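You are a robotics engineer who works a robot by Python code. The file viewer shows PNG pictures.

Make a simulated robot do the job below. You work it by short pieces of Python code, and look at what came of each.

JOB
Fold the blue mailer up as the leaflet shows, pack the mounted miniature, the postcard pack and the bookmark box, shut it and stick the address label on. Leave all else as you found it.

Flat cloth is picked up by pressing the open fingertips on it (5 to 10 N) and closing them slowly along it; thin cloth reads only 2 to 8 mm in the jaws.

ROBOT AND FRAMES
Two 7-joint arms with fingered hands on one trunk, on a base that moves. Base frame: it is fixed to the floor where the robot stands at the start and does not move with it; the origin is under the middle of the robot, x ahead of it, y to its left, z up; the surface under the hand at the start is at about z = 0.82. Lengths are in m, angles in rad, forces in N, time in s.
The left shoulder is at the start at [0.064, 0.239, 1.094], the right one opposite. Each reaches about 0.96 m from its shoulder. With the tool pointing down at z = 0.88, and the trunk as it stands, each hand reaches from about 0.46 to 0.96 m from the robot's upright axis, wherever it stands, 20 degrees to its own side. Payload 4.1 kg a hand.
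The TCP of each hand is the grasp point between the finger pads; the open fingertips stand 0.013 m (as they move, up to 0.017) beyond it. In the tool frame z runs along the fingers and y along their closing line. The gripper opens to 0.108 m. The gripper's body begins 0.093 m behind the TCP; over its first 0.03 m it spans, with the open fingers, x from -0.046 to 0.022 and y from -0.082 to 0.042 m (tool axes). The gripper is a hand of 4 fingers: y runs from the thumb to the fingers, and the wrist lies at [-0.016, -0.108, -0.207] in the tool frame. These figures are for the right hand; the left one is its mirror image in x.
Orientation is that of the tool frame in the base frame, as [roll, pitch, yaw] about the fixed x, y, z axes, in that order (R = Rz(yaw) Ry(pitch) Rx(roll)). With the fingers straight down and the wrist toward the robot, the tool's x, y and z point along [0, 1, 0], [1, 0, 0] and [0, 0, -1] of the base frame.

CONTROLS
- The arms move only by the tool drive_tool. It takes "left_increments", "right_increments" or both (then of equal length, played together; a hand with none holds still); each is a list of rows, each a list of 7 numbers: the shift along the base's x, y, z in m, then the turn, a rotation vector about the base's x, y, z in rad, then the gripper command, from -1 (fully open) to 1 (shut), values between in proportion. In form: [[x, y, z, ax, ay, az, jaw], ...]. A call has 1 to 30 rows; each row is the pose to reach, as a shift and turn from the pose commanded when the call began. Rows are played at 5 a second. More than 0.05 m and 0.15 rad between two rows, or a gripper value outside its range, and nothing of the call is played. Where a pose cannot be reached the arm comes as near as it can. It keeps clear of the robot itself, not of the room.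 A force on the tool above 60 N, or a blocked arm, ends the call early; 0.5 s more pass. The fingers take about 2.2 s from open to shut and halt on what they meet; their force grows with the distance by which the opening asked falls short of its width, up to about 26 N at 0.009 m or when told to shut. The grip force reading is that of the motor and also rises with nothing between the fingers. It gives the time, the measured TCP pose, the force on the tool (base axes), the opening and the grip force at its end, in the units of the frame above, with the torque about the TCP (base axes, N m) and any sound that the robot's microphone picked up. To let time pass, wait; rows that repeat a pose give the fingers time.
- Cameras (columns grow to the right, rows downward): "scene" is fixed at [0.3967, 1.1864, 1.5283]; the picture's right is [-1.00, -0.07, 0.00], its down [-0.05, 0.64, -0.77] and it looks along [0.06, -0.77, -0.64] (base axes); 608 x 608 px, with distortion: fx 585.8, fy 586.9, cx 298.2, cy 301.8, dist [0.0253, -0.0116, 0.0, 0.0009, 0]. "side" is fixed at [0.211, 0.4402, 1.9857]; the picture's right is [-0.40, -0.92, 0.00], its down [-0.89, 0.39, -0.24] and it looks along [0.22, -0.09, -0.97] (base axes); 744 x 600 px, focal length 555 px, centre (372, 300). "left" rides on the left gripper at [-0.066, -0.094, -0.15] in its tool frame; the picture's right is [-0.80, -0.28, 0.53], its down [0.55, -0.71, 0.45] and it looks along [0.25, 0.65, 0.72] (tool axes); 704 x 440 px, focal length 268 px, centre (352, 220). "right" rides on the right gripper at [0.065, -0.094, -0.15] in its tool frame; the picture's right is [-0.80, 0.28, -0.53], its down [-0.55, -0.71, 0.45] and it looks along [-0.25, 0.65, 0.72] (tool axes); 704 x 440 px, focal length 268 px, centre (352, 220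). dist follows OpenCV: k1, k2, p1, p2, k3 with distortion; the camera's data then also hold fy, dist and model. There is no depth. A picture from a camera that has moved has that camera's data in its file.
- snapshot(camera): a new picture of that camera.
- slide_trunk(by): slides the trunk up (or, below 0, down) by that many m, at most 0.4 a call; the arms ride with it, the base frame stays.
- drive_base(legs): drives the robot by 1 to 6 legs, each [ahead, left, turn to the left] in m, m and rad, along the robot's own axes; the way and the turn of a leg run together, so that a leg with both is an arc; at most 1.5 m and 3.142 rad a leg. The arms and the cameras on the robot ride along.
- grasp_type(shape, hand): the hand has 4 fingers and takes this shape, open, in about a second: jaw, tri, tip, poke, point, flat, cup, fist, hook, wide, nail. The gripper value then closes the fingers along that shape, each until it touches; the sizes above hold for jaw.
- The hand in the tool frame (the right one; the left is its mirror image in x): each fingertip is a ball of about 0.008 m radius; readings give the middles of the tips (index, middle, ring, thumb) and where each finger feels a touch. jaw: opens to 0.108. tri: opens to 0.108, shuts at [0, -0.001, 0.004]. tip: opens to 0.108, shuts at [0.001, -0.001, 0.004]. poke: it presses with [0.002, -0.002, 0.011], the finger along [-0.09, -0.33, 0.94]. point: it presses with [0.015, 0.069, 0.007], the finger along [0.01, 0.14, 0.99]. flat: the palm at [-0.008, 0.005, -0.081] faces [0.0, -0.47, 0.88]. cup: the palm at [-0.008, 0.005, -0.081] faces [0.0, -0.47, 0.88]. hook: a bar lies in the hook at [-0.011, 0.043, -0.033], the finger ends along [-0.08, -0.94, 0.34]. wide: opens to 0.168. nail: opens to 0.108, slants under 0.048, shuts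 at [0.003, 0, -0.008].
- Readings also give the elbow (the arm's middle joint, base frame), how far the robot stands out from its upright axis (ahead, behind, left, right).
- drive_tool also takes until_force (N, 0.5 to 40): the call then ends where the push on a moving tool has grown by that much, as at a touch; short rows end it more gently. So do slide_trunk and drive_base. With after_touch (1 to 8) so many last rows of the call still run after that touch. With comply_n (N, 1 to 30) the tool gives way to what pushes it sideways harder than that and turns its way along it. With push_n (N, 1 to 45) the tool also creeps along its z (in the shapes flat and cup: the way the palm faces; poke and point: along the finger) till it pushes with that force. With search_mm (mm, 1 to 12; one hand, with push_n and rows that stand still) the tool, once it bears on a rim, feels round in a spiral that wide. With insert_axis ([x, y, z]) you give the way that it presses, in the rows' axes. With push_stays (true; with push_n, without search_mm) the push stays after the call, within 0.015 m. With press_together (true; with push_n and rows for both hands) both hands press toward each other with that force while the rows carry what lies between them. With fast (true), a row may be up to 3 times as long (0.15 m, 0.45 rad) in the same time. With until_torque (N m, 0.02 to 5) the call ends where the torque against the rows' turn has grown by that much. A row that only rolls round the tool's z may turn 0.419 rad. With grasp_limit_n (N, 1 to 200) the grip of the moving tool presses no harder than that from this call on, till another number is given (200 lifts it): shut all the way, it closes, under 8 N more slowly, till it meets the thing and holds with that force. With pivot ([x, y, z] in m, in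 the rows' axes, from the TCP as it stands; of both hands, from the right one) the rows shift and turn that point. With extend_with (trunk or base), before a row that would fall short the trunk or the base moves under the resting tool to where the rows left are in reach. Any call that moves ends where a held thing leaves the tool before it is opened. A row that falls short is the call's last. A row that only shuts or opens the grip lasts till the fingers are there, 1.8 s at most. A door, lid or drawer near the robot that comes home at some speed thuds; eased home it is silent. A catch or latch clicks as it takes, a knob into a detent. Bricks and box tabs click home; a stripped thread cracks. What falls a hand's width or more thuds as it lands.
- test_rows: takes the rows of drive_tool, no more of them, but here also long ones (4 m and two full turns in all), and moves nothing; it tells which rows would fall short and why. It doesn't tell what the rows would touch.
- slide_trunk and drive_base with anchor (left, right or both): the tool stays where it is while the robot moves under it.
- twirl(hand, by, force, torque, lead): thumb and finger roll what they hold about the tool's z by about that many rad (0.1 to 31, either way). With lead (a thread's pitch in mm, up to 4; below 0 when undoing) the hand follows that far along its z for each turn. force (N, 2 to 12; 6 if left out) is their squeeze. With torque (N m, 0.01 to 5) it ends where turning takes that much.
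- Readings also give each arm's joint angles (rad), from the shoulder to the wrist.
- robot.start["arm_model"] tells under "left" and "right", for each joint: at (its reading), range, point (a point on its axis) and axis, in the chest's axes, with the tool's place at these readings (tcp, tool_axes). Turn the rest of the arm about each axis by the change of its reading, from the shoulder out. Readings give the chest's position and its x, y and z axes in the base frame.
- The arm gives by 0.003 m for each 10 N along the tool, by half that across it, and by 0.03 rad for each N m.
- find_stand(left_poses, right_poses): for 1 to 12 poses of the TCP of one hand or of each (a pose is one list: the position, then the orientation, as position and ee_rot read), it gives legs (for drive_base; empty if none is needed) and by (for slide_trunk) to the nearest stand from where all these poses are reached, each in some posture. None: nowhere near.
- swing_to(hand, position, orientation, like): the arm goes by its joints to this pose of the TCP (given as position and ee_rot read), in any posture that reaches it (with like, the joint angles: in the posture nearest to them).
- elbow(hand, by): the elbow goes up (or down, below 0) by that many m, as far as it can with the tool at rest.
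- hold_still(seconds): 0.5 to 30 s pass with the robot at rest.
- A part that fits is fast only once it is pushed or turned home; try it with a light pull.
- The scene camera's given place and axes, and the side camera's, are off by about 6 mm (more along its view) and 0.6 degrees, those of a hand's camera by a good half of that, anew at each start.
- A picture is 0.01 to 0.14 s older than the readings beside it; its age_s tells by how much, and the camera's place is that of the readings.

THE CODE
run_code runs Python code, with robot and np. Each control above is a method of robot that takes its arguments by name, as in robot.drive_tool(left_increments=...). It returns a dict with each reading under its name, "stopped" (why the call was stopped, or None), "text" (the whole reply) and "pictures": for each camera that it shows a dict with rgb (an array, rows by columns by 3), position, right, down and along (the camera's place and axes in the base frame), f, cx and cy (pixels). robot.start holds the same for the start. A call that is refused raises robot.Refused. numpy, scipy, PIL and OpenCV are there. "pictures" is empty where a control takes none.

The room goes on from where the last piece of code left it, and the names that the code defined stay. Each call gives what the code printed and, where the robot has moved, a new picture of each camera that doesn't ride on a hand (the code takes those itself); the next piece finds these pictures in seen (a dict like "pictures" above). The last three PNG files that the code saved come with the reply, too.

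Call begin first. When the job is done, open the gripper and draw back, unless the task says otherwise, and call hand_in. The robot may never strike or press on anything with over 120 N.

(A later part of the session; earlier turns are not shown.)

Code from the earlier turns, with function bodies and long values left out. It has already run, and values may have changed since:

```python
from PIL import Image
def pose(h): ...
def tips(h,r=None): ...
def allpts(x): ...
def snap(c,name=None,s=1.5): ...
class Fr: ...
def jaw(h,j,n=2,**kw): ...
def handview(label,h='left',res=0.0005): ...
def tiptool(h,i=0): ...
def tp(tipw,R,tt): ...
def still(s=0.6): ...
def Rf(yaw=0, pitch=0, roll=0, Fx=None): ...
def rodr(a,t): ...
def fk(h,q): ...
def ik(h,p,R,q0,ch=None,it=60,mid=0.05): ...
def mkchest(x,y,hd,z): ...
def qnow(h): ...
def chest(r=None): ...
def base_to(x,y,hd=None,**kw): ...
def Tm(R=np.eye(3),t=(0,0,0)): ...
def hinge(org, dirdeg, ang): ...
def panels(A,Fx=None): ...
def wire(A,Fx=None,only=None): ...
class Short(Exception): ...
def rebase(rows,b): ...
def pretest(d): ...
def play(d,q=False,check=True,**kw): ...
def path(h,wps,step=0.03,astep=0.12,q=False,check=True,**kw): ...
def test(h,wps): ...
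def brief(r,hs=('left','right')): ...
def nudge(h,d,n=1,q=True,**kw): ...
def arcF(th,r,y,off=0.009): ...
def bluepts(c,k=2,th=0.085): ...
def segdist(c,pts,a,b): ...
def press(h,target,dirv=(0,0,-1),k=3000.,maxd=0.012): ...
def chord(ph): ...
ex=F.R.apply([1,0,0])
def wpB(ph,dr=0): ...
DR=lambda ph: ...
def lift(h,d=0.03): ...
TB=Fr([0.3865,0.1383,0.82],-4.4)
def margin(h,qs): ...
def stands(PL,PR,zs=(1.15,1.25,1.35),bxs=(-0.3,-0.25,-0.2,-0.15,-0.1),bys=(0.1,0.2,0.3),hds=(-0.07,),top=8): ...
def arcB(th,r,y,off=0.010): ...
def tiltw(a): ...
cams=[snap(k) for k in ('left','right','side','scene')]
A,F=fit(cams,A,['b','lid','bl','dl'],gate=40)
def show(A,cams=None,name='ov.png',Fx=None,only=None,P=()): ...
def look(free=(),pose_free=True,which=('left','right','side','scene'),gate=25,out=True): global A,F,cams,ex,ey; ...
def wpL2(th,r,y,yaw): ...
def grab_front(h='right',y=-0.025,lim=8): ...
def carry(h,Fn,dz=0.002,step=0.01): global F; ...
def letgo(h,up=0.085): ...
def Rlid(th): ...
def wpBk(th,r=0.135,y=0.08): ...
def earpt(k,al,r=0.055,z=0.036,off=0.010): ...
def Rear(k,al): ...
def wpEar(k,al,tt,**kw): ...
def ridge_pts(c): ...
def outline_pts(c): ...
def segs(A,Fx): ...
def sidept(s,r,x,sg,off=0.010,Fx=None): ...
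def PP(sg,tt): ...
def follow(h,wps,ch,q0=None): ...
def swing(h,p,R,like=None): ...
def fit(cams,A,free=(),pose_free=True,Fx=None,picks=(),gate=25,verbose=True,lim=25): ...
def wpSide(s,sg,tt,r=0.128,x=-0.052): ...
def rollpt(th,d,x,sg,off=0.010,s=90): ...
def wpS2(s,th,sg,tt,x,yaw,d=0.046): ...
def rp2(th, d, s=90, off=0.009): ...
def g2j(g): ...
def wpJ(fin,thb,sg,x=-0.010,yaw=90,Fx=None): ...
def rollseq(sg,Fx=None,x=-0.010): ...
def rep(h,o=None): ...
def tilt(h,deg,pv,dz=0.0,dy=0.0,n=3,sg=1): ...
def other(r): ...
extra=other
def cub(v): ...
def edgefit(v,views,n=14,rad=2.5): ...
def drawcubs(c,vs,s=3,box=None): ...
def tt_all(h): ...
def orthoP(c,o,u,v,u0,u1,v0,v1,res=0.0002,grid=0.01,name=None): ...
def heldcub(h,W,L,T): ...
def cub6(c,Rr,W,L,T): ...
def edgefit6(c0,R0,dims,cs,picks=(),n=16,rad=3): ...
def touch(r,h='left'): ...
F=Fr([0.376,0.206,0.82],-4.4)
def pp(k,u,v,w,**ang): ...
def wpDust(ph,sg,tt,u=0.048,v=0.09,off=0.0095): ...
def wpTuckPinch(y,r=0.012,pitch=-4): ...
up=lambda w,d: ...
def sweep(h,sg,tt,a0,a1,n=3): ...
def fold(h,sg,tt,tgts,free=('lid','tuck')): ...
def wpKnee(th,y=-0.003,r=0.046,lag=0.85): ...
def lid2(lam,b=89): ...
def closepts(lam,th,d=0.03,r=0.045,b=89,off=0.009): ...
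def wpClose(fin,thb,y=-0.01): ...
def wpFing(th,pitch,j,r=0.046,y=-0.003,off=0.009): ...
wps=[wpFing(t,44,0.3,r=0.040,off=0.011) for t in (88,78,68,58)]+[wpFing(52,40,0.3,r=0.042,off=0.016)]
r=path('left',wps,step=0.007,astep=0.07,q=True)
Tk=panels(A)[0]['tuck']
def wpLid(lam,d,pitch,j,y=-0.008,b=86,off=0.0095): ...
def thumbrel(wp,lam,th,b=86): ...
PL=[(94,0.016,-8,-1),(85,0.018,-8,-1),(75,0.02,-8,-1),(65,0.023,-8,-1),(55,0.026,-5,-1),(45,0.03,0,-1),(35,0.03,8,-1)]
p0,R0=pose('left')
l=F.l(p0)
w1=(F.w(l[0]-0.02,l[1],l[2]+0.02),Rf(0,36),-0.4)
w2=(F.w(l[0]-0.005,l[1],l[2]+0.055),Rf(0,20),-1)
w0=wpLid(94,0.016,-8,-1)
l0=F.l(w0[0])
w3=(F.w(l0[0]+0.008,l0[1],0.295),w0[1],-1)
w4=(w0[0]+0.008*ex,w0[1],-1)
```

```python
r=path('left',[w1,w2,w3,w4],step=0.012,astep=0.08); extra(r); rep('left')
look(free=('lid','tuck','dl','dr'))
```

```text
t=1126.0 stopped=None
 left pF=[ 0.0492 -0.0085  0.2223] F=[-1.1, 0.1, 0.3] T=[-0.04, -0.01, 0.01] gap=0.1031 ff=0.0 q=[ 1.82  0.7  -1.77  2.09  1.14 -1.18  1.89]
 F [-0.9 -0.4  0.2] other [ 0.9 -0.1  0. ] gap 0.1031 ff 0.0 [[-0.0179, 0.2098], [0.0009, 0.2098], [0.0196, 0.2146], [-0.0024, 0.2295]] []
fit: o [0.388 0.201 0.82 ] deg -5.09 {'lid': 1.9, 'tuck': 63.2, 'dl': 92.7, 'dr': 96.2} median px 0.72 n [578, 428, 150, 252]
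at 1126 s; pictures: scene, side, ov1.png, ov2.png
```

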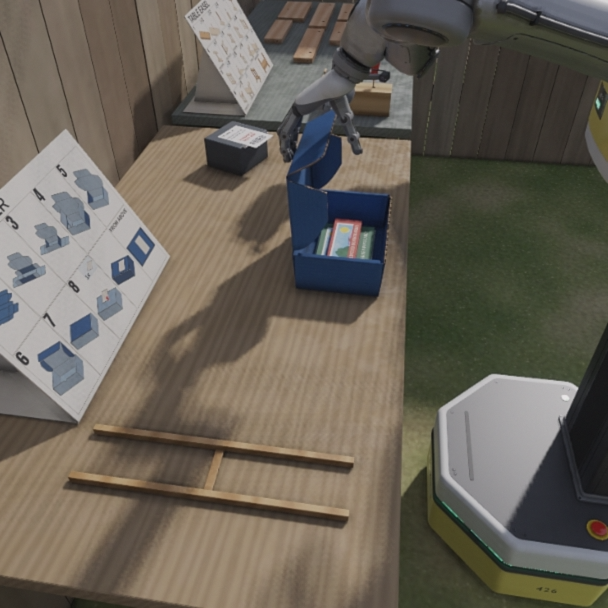

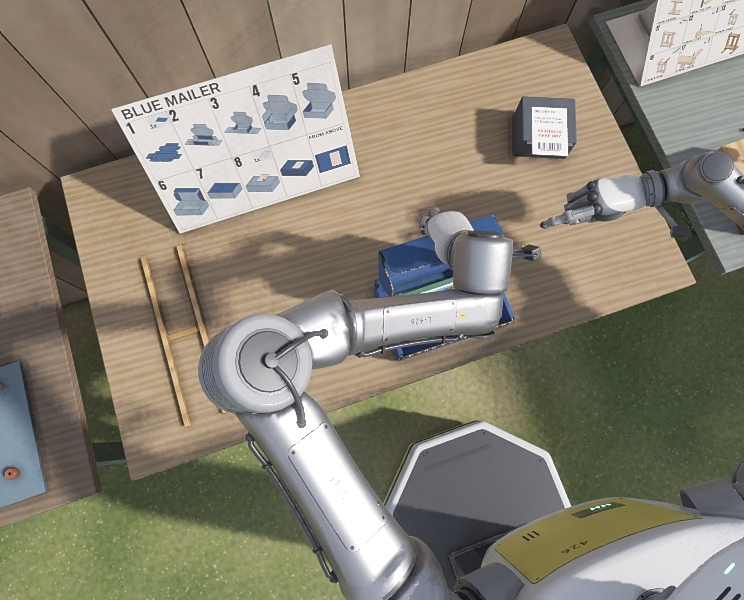

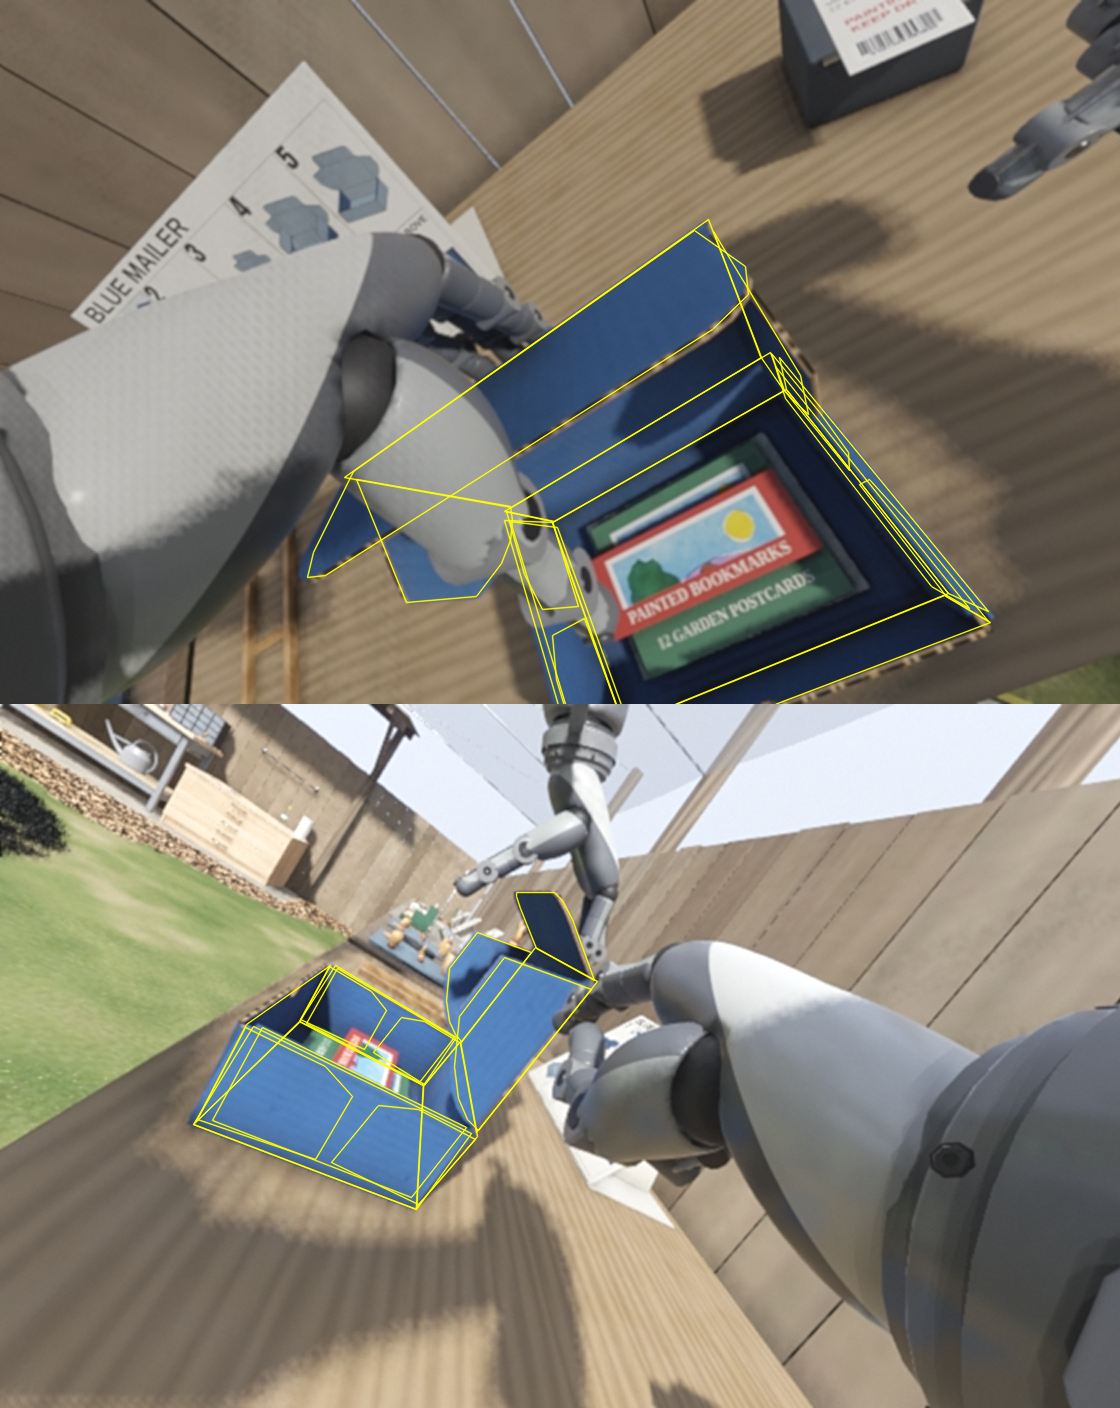

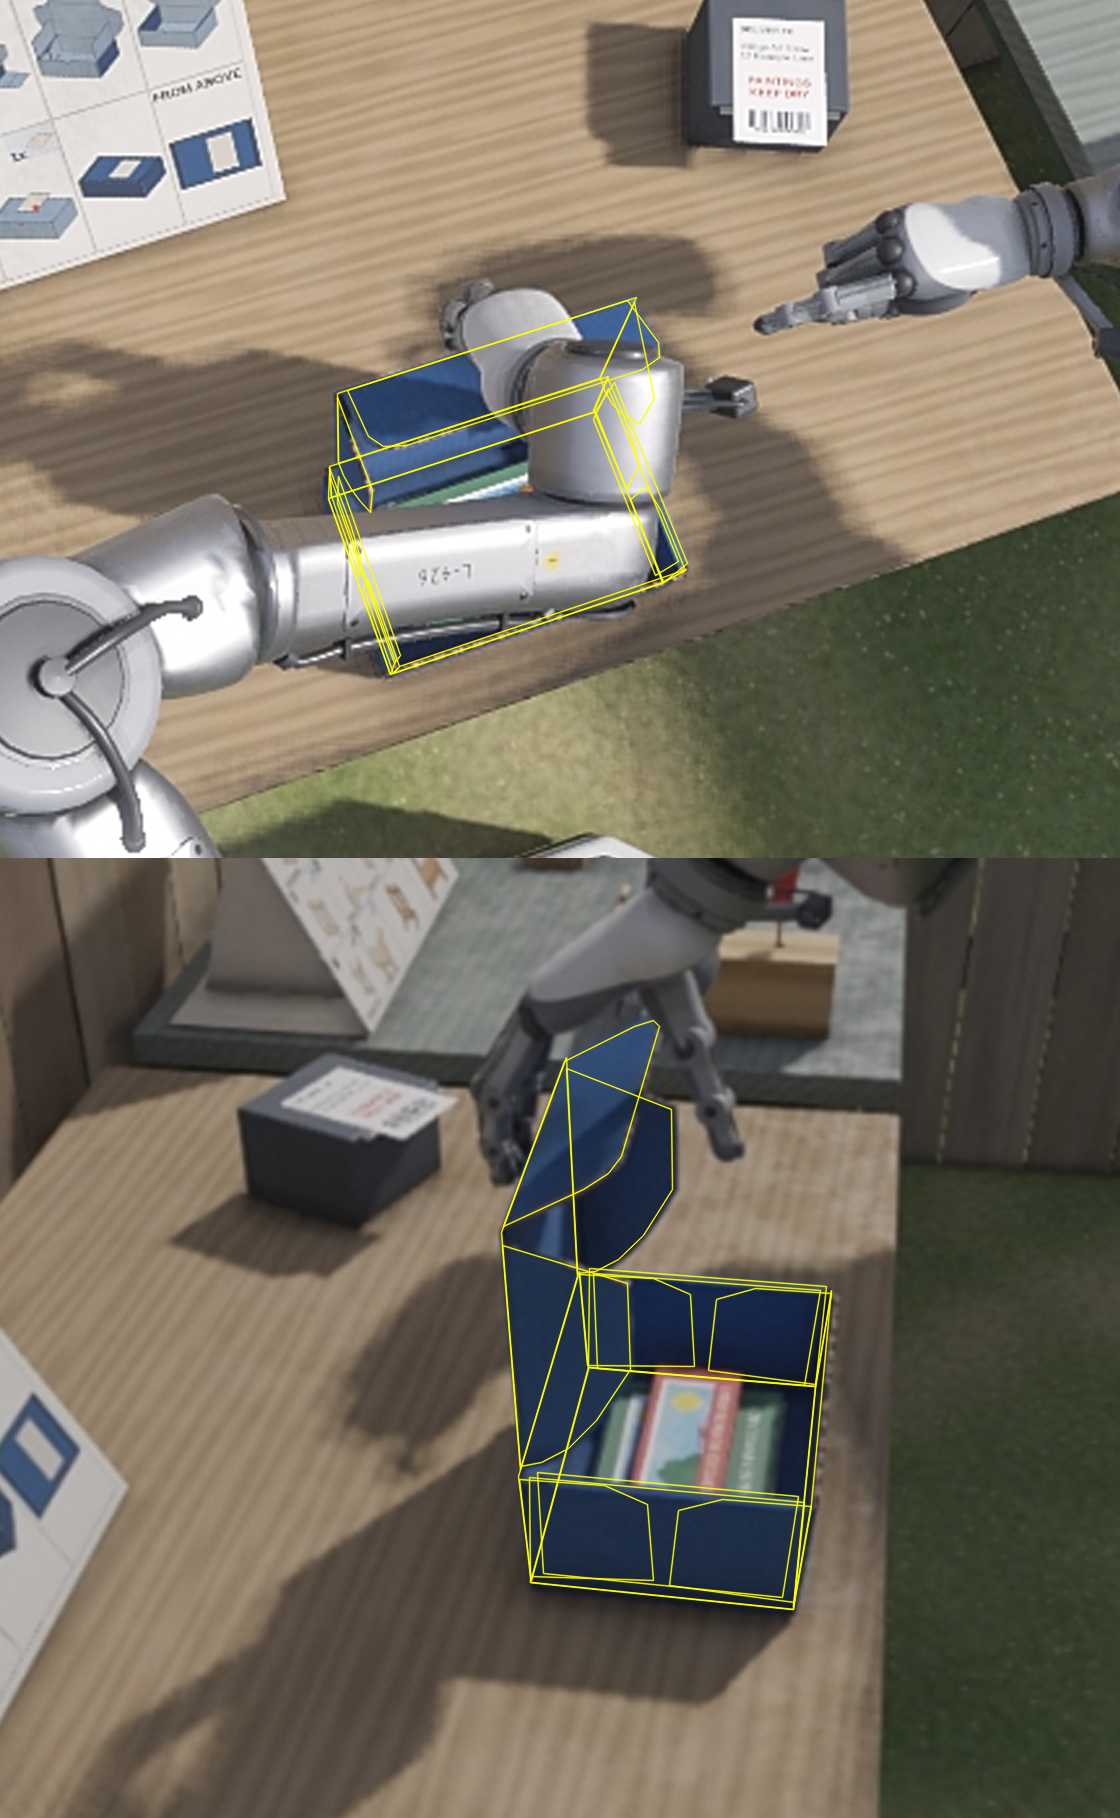

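```python
for a,b in ((PL[0],85),(PL[1],87),(PL[2],89),(PL[3],89)):
    r=path('left',[wpLid(*a,b=b)],step=0.008,astep=0.07,q=True); extra(r)
    print(a[0],np.round(F.R.inv().apply(r['left_force']),1),touch(r))
rep('left')
A['b']=89; A['lid']=180-65-89
look(free=('lid','tuck','dl','dr'))
```

```text
94 [ 0.5  0.3 -0.7] []
85 [ 1.2  0.  -1.1] ['[[-0.0087, 0.0511, -0.0144], -, -, -]']
75 [ 2.1 -1.2  0.7] ['[[-0.0082, 0.0484, 0.0088], -, -, -]']
65 [ 0.9 -0.4  2. ] ['[[-0.0086, 0.0491, 0.0085], -, -, -]']
 F [ 1.2 -0.3  1.7] other [0.4 1.1 0. ] gap 0.1034 ff 0.0 [[-0.0151, 0.1948], [0.0021, 0.1952], [0.0208, 0.1999], [-0.0016, 0.2154]] [' [[-0.0074, 0.0472, 0.0092], -, -, -]']
fit: o [0.3709 0.2021 0.82  ] deg -7.22 {'lid': 22.0, 'tuck': 56.6, 'dl': 94.3, 'dr': 79.0} median px 0.84 n [474, 380, 152, 219]
at 1131 s; pictures: scene, side, ov1.png, ov2.png
```

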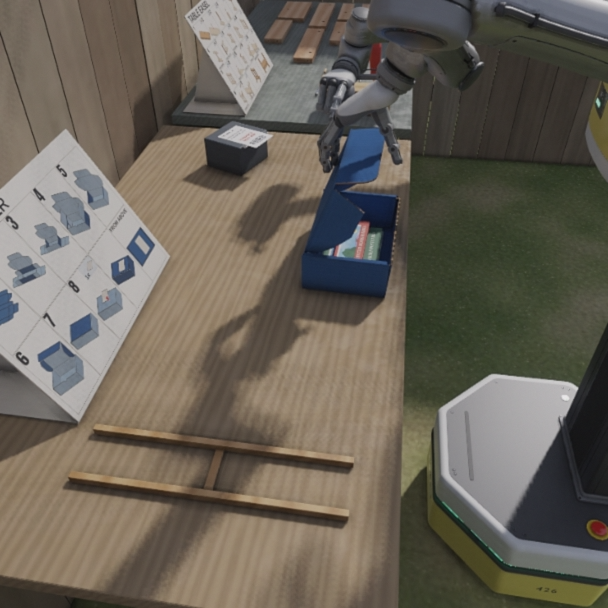

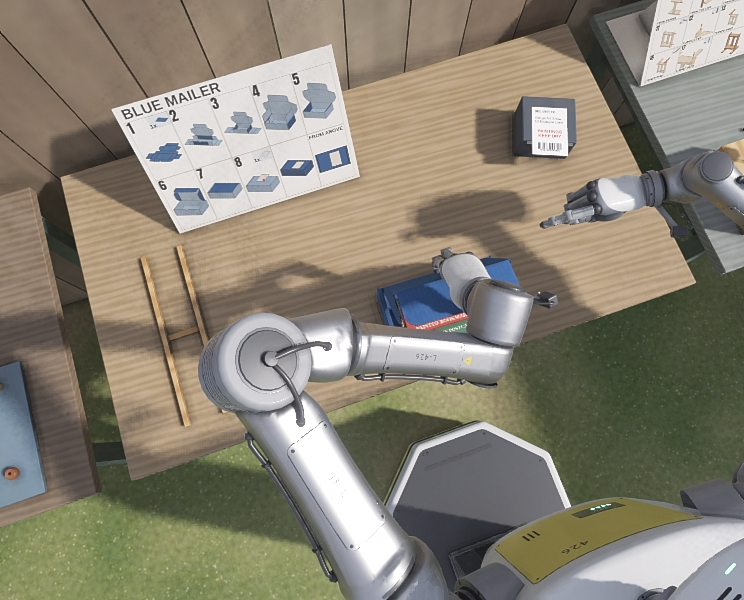

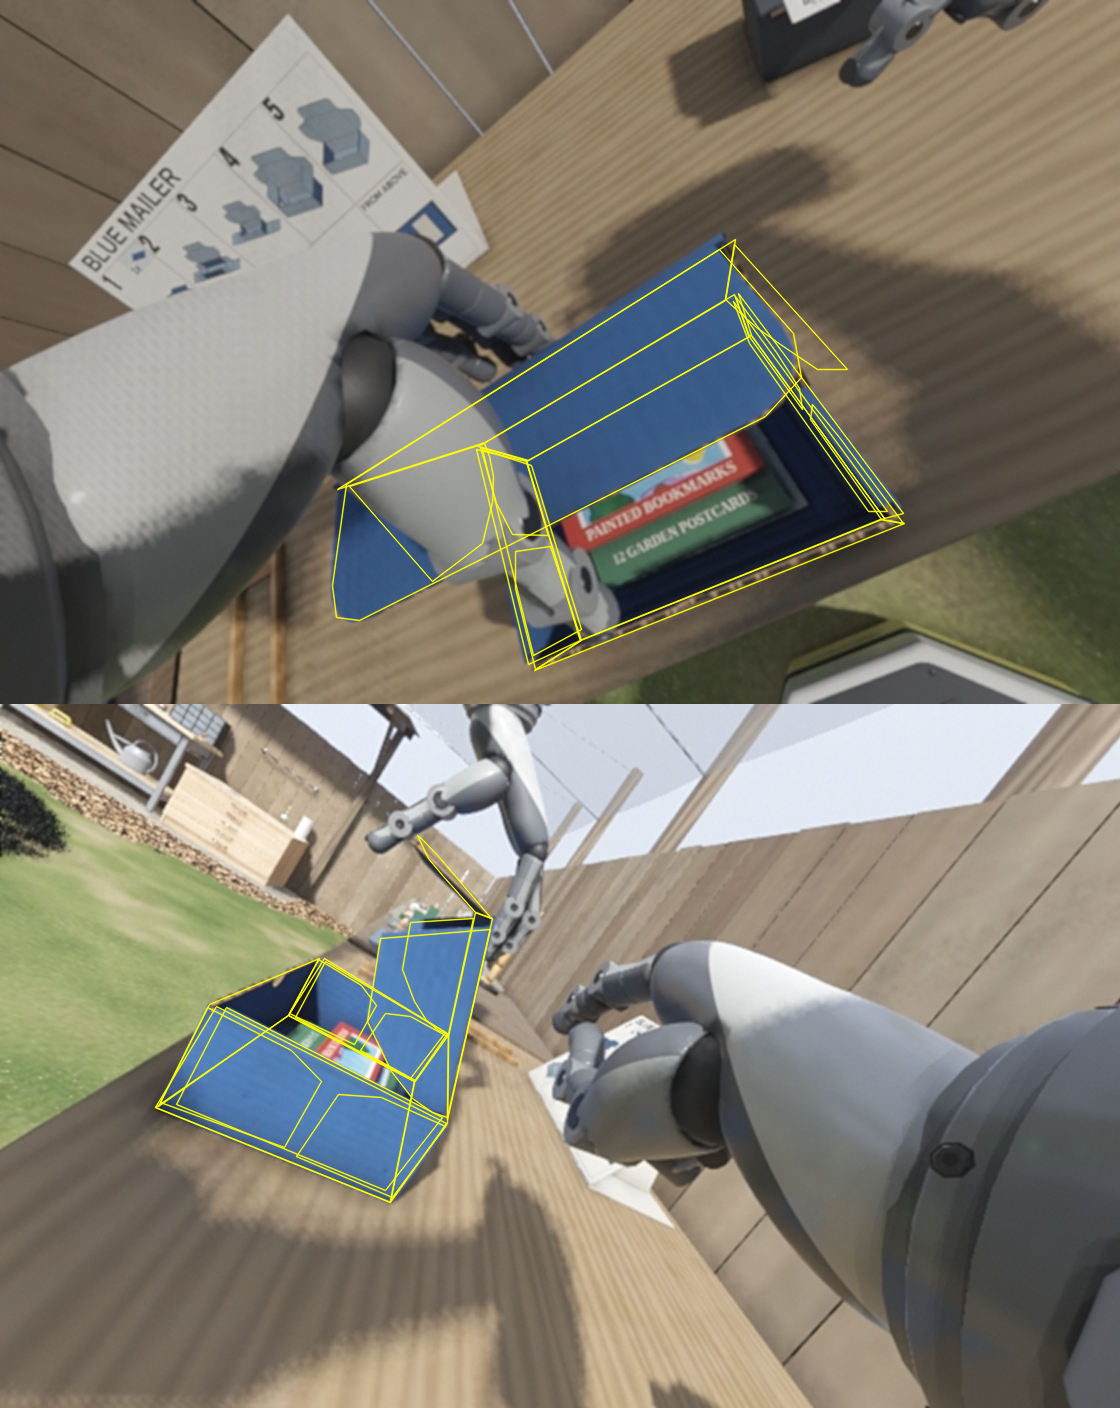

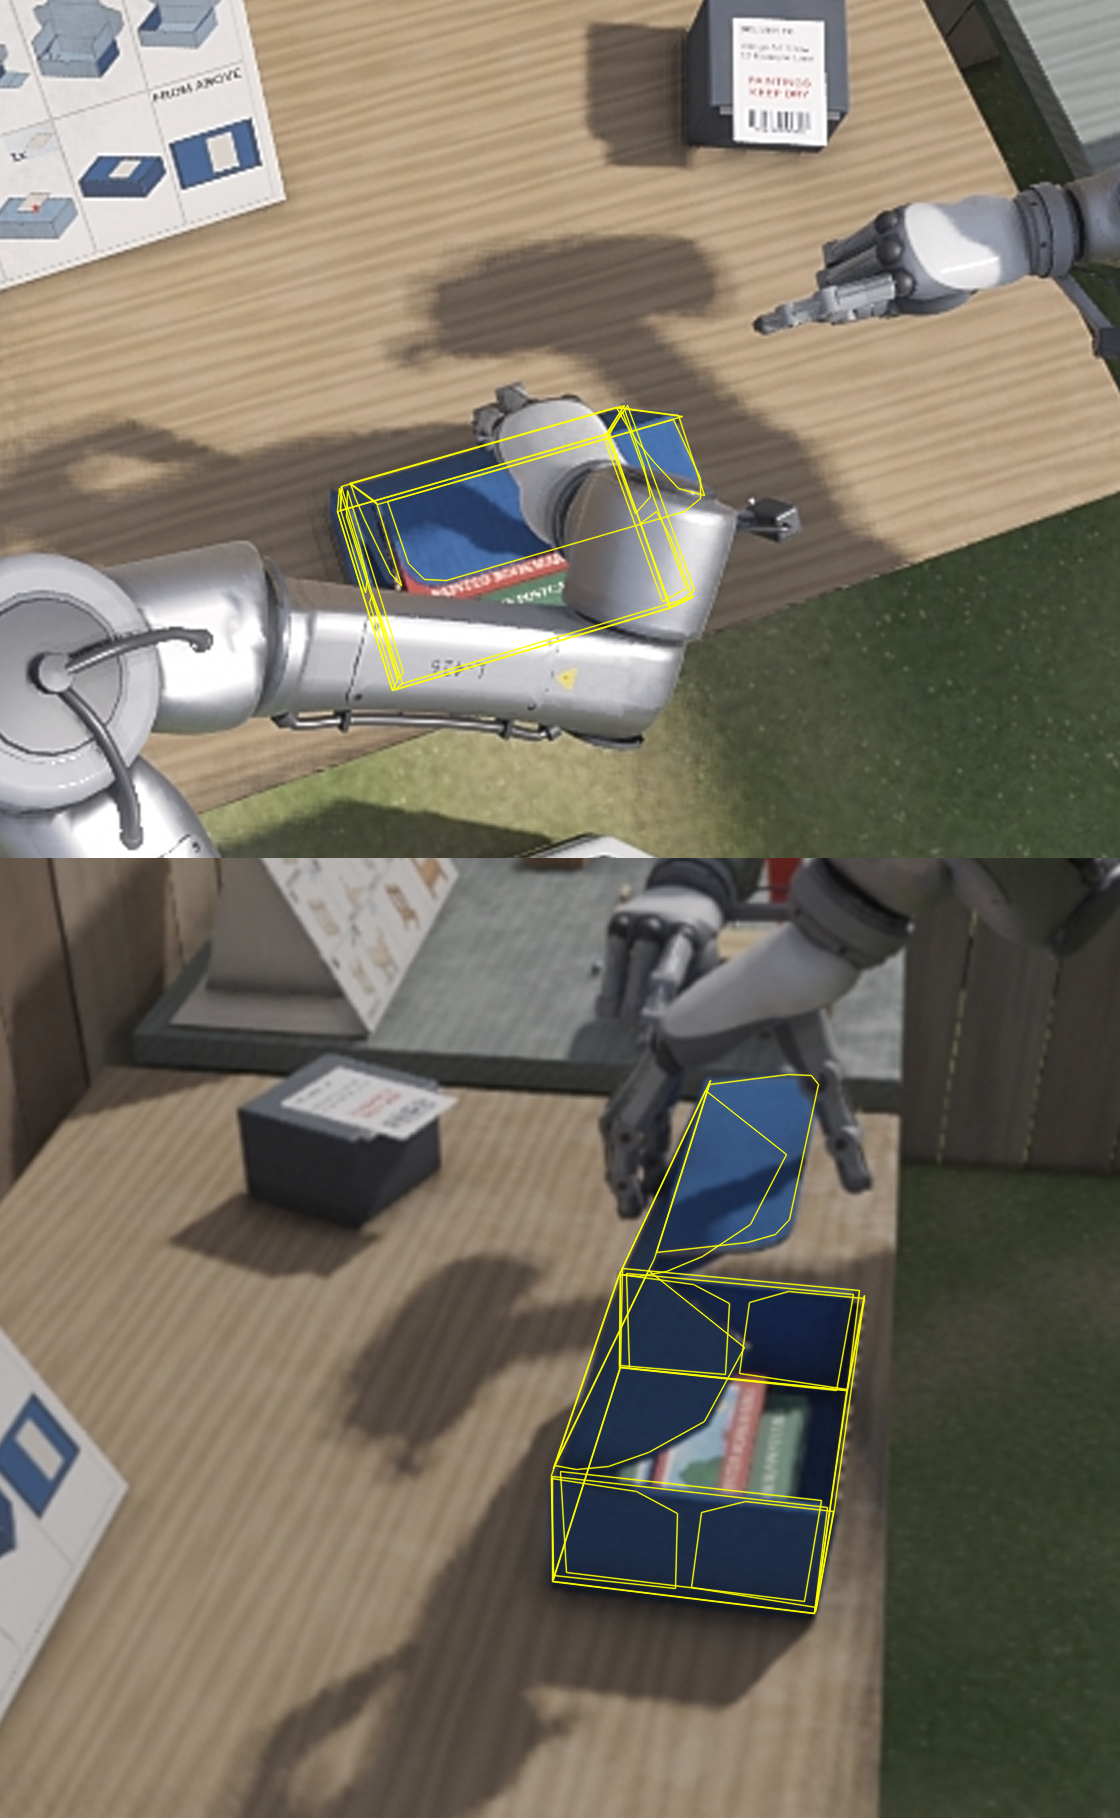

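```python
A['dr']=95; A['dl']=95; A['tuck']=62
look(free=('lid','tuck'),out=False)
def inpanel(k,h='left'):
    Tk=np.linalg.inv(panels(A)[0][k]); return [np.round((Tk@np.r_[t,1])[:3],4).tolist() for t in tips(h)]
print(inpanel('lid')); print('lam',180-A['b']-A['lid'], 'front corners TB',[np.round(TB.l(F.w(-0.0775,s*0.119,0)),3) for s in (1,-1)])
show(A,cams[:2],'ov1.png')
```

```text
fit: o [0.3709 0.2027 0.82  ] deg -7.29 {'lid': 21.8, 'tuck': 57.6} median px 0.91 n [473, 379, 155, 214]
[[0.1231, -0.0136, -0.0092], [0.1205, 0.0039, -0.0171], [0.1248, 0.0227, -0.0191], [0.1824, -0.0044, 0.0889]]
lam 69.19533341552864 front corners TB [array([-0.092,  0.186,  0.   ]), array([-0.104, -0.052,  0.   ])]
at 1131 s; pictures: ov1.png
```

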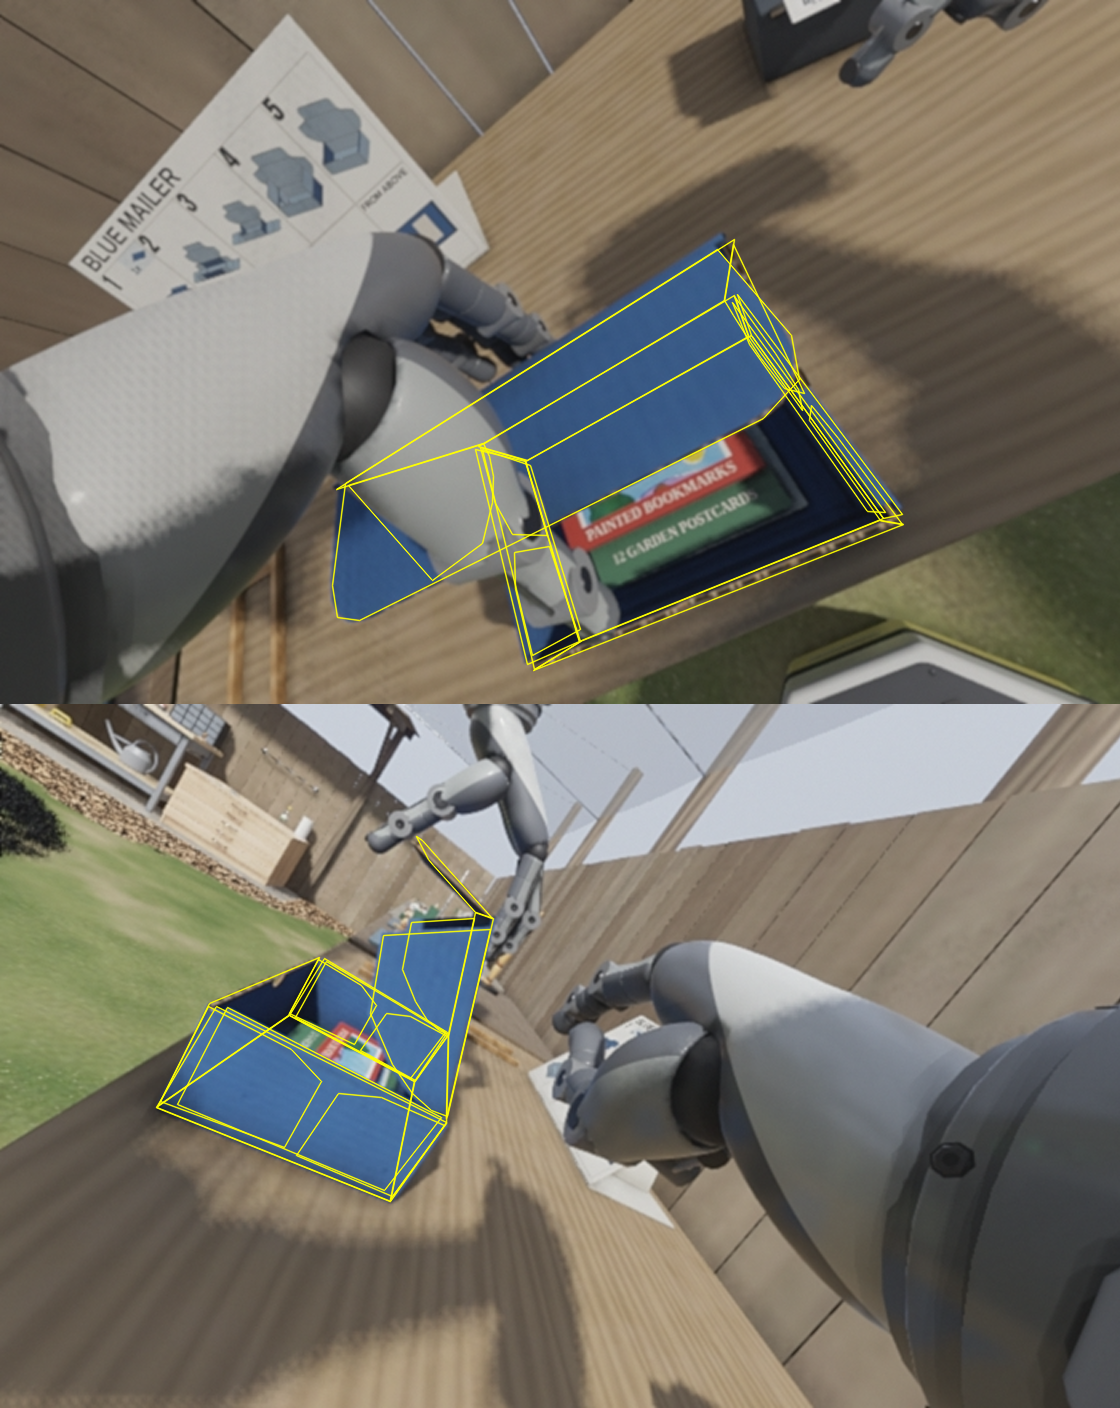

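```python
for a,off,y in (((62,0.032,-7,-1),0.0165,-0.004),((55,0.035,-5,-1),0.016,-0.002),((48,0.037,-2,-1),0.015,0.0)):
    r=path('left',[wpLid(*a,b=89,off=off,y=y)],step=0.006,astep=0.07,q=True); extra(r)
    print(a[0],np.round(F.R.inv().apply(r['left_force']),1),touch(r))
rep('left')
A['lid']=180-48-89
look(free=('lid','tuck'))
print(inpanel('lid')); print('lam',180-A['b']-A['lid'], 'front corners TB',[np.round(TB.l(F.w(-0.0775,s*0.119,0)),3) for s in (1,-1)])
```

```text
62 [0.8 0.2 1.7] ['[[-0.0078, 0.0467, 0.0089], -, -, -]']
55 [ 0.8 -2.1  1.5] ['[[-0.0078, 0.0512, 0.008], -, -, -]']
48 [0.4 1.  4.2] ['[[-0.0079, 0.0504, 0.0082], -, -, [0.0033, -0.0451, -0.0249]]']
 F [ 1.9 -0.2  2.8] other [-0.1  0.4  0.8] gap 0.1027 ff 0.0 [[-0.0089, 0.17], [0.0086, 0.1703], [0.0273, 0.1752], [0.0057, 0.1767]] [' [[-0.0062, 0.0504, 0.0096], -, -, [0.0023, -0.0469, -0.024]]']
fit: o [0.3557 0.2061 0.82  ] deg -10.37 {'lid': 36.5, 'tuck': 51.8} median px 0.92 n [486, 225, 105, 190]
[[0.1079, -0.0091, -0.0098], [0.1042, 0.0088, -0.0154], [0.1085, 0.0275, -0.0179], [0.1805, -0.0006, 0.0805]]
lam 54.51465521700702 front corners TB [array([-0.101,  0.192,  0.   ]), array([-0.125, -0.045,  0.   ])]
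at 1135 s; pictures: scene, side, ov1.png, ov2.png
```

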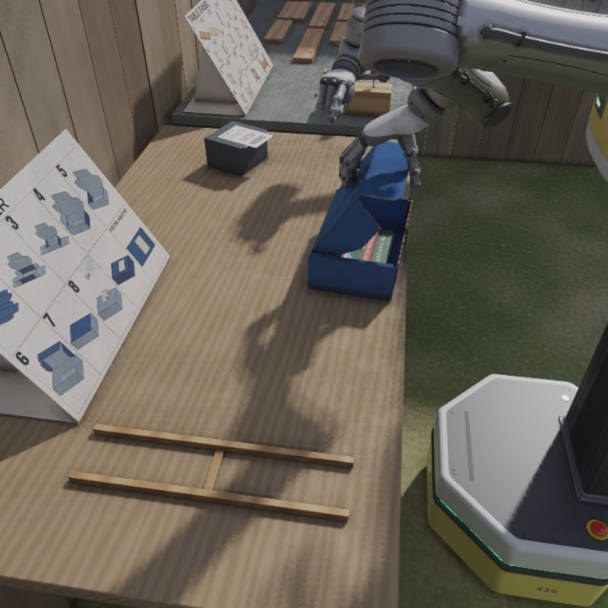

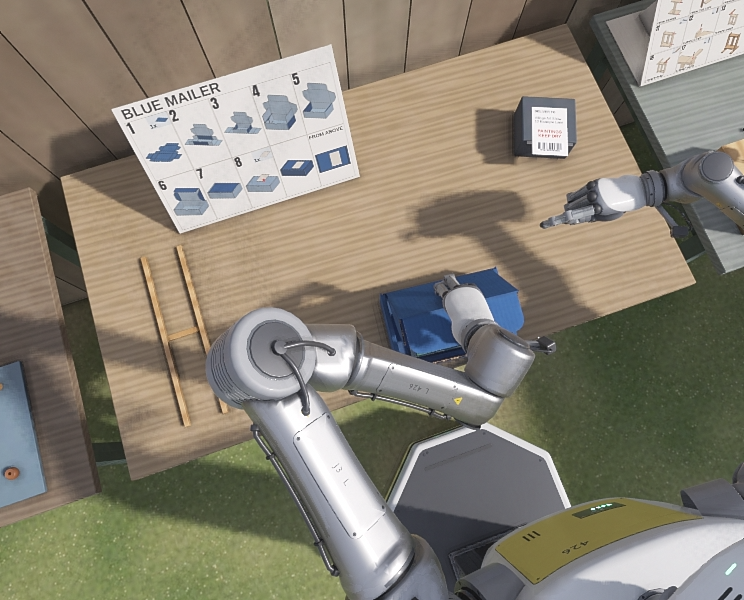

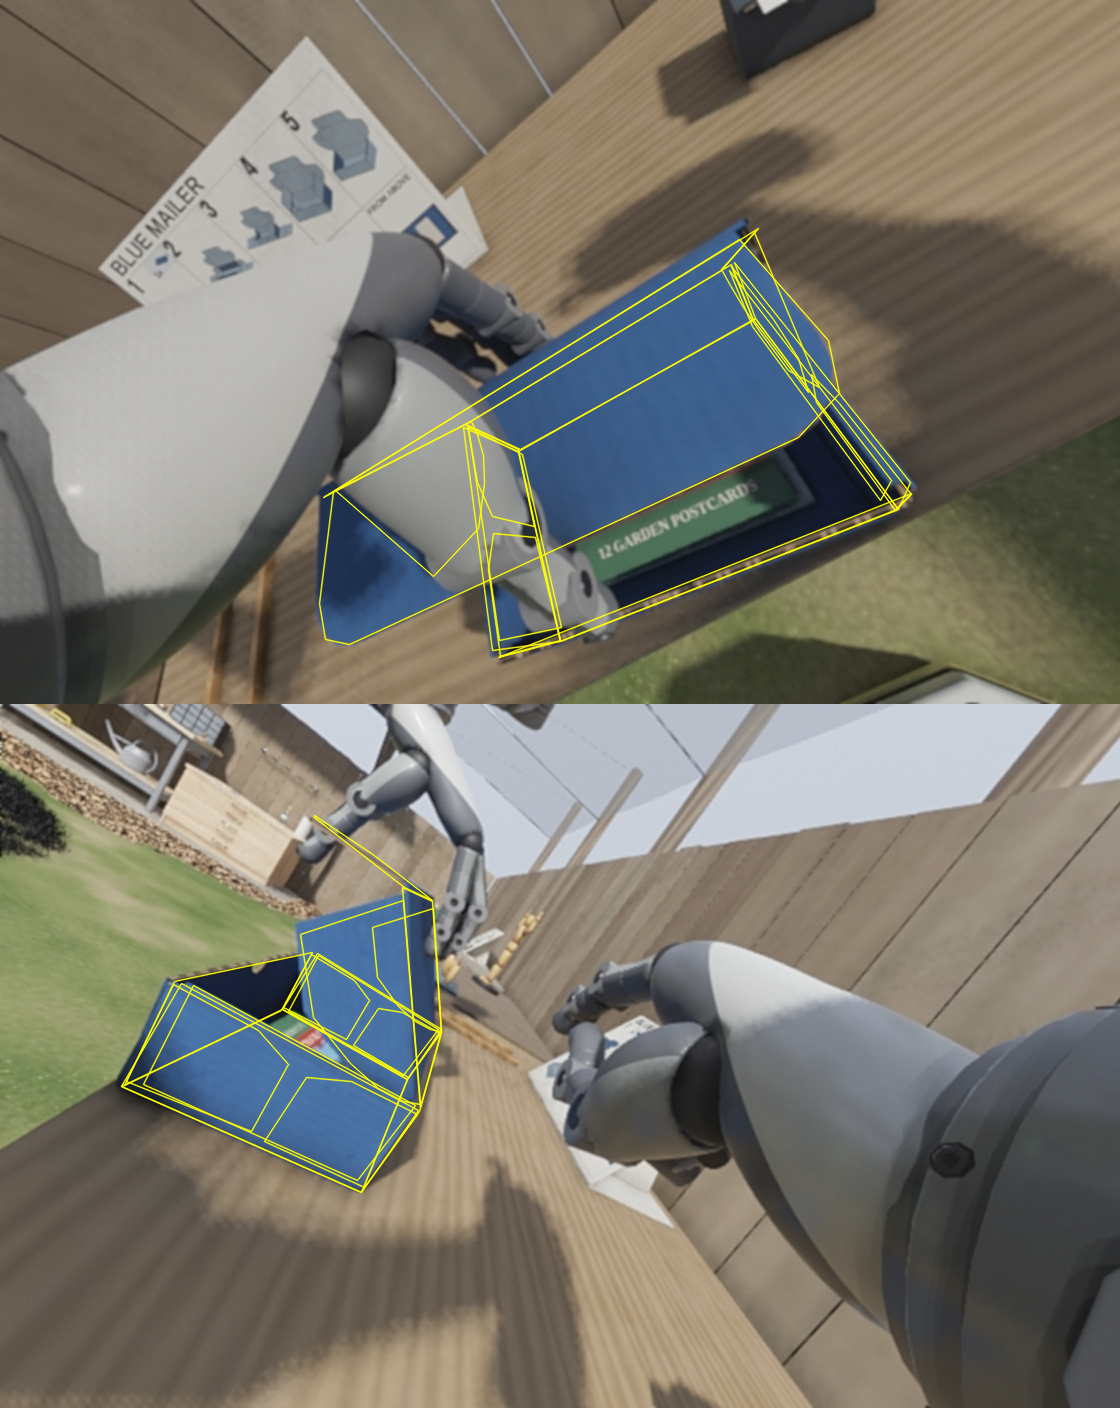

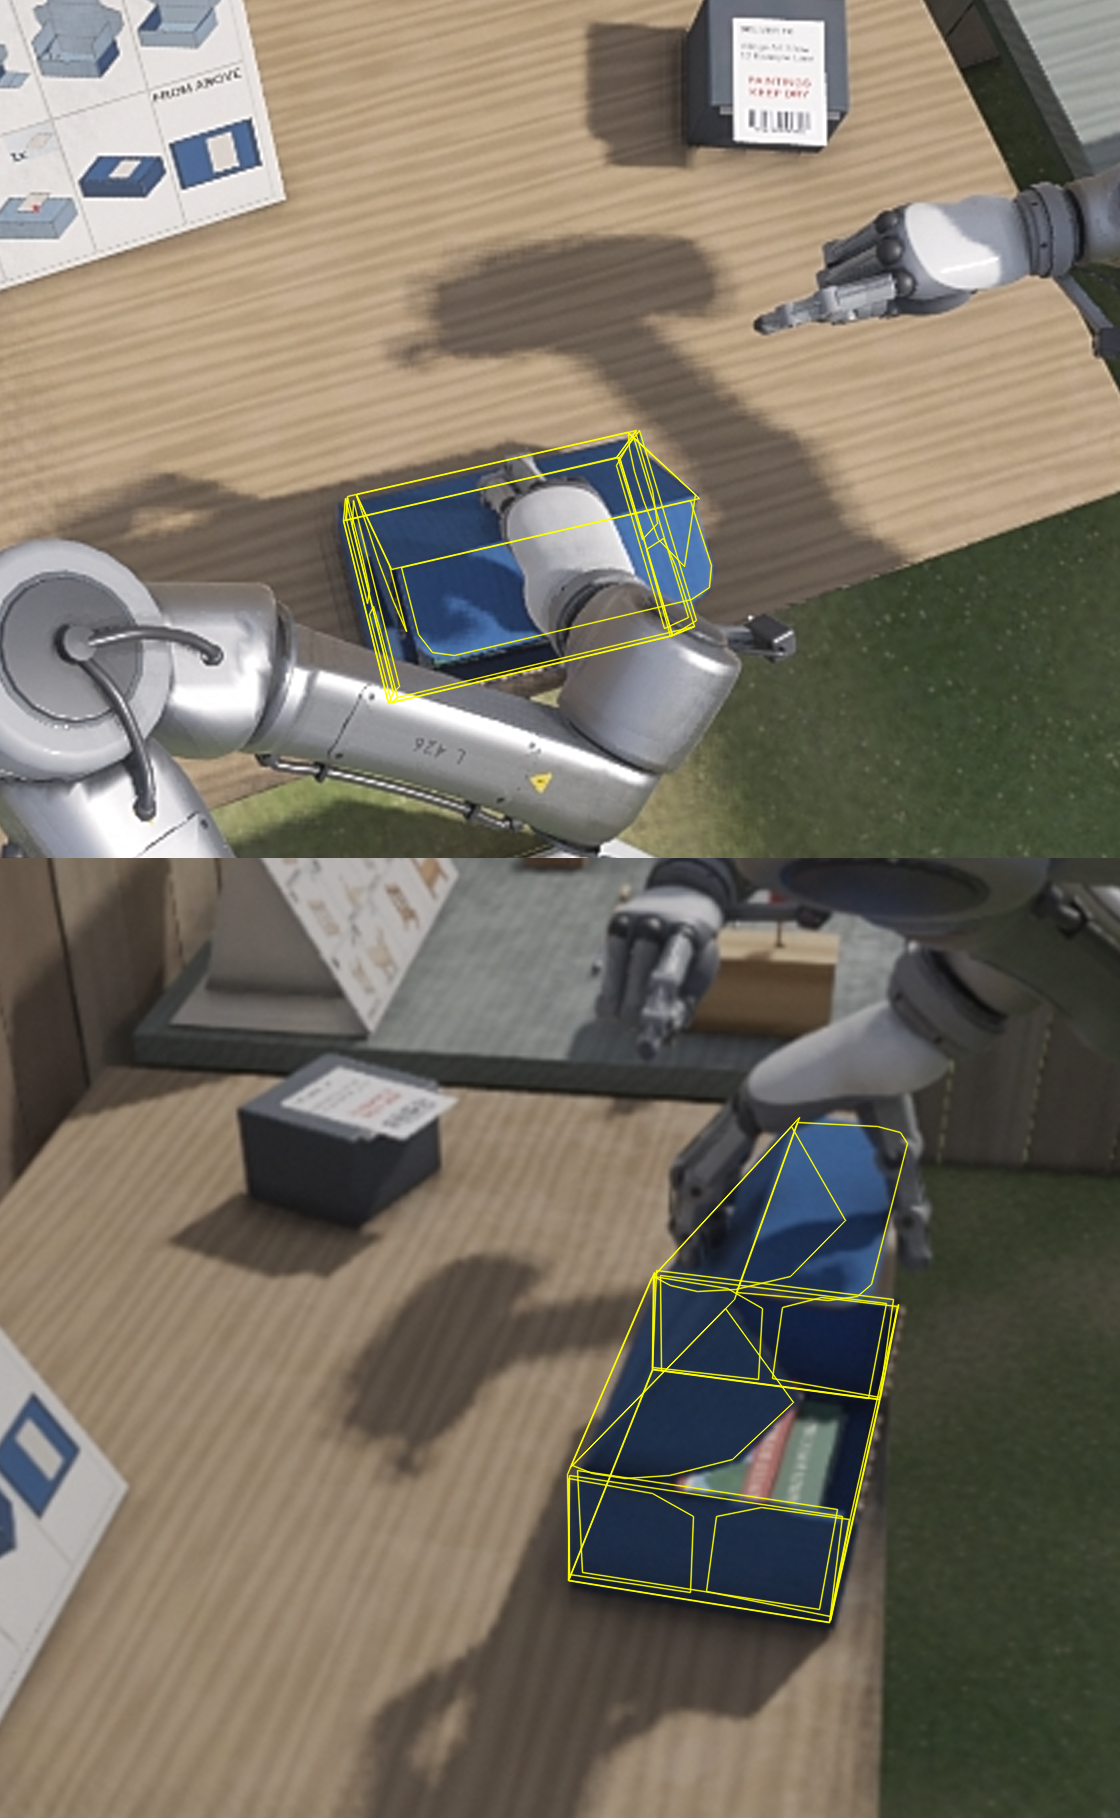

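```python
c=snap('right'); im=Image.fromarray(c['rgb']).crop((60,40,340,330)).resize((1120,1160),Image.LANCZOS); im.save('a.png')
c=snap('scene'); im=Image.fromarray(c['rgb']).crop((290,110,450,310)).resize((960,1200),Image.LANCZOS); im.save('b.png')
c=snap('left'); im=Image.fromarray(c['rgb']).crop((380,100,620,360)).resize((960,1040),Image.LANCZOS); im.save('c.png')
```

```text
at 1135 s; pictures: a.png, b.png, c.png
```

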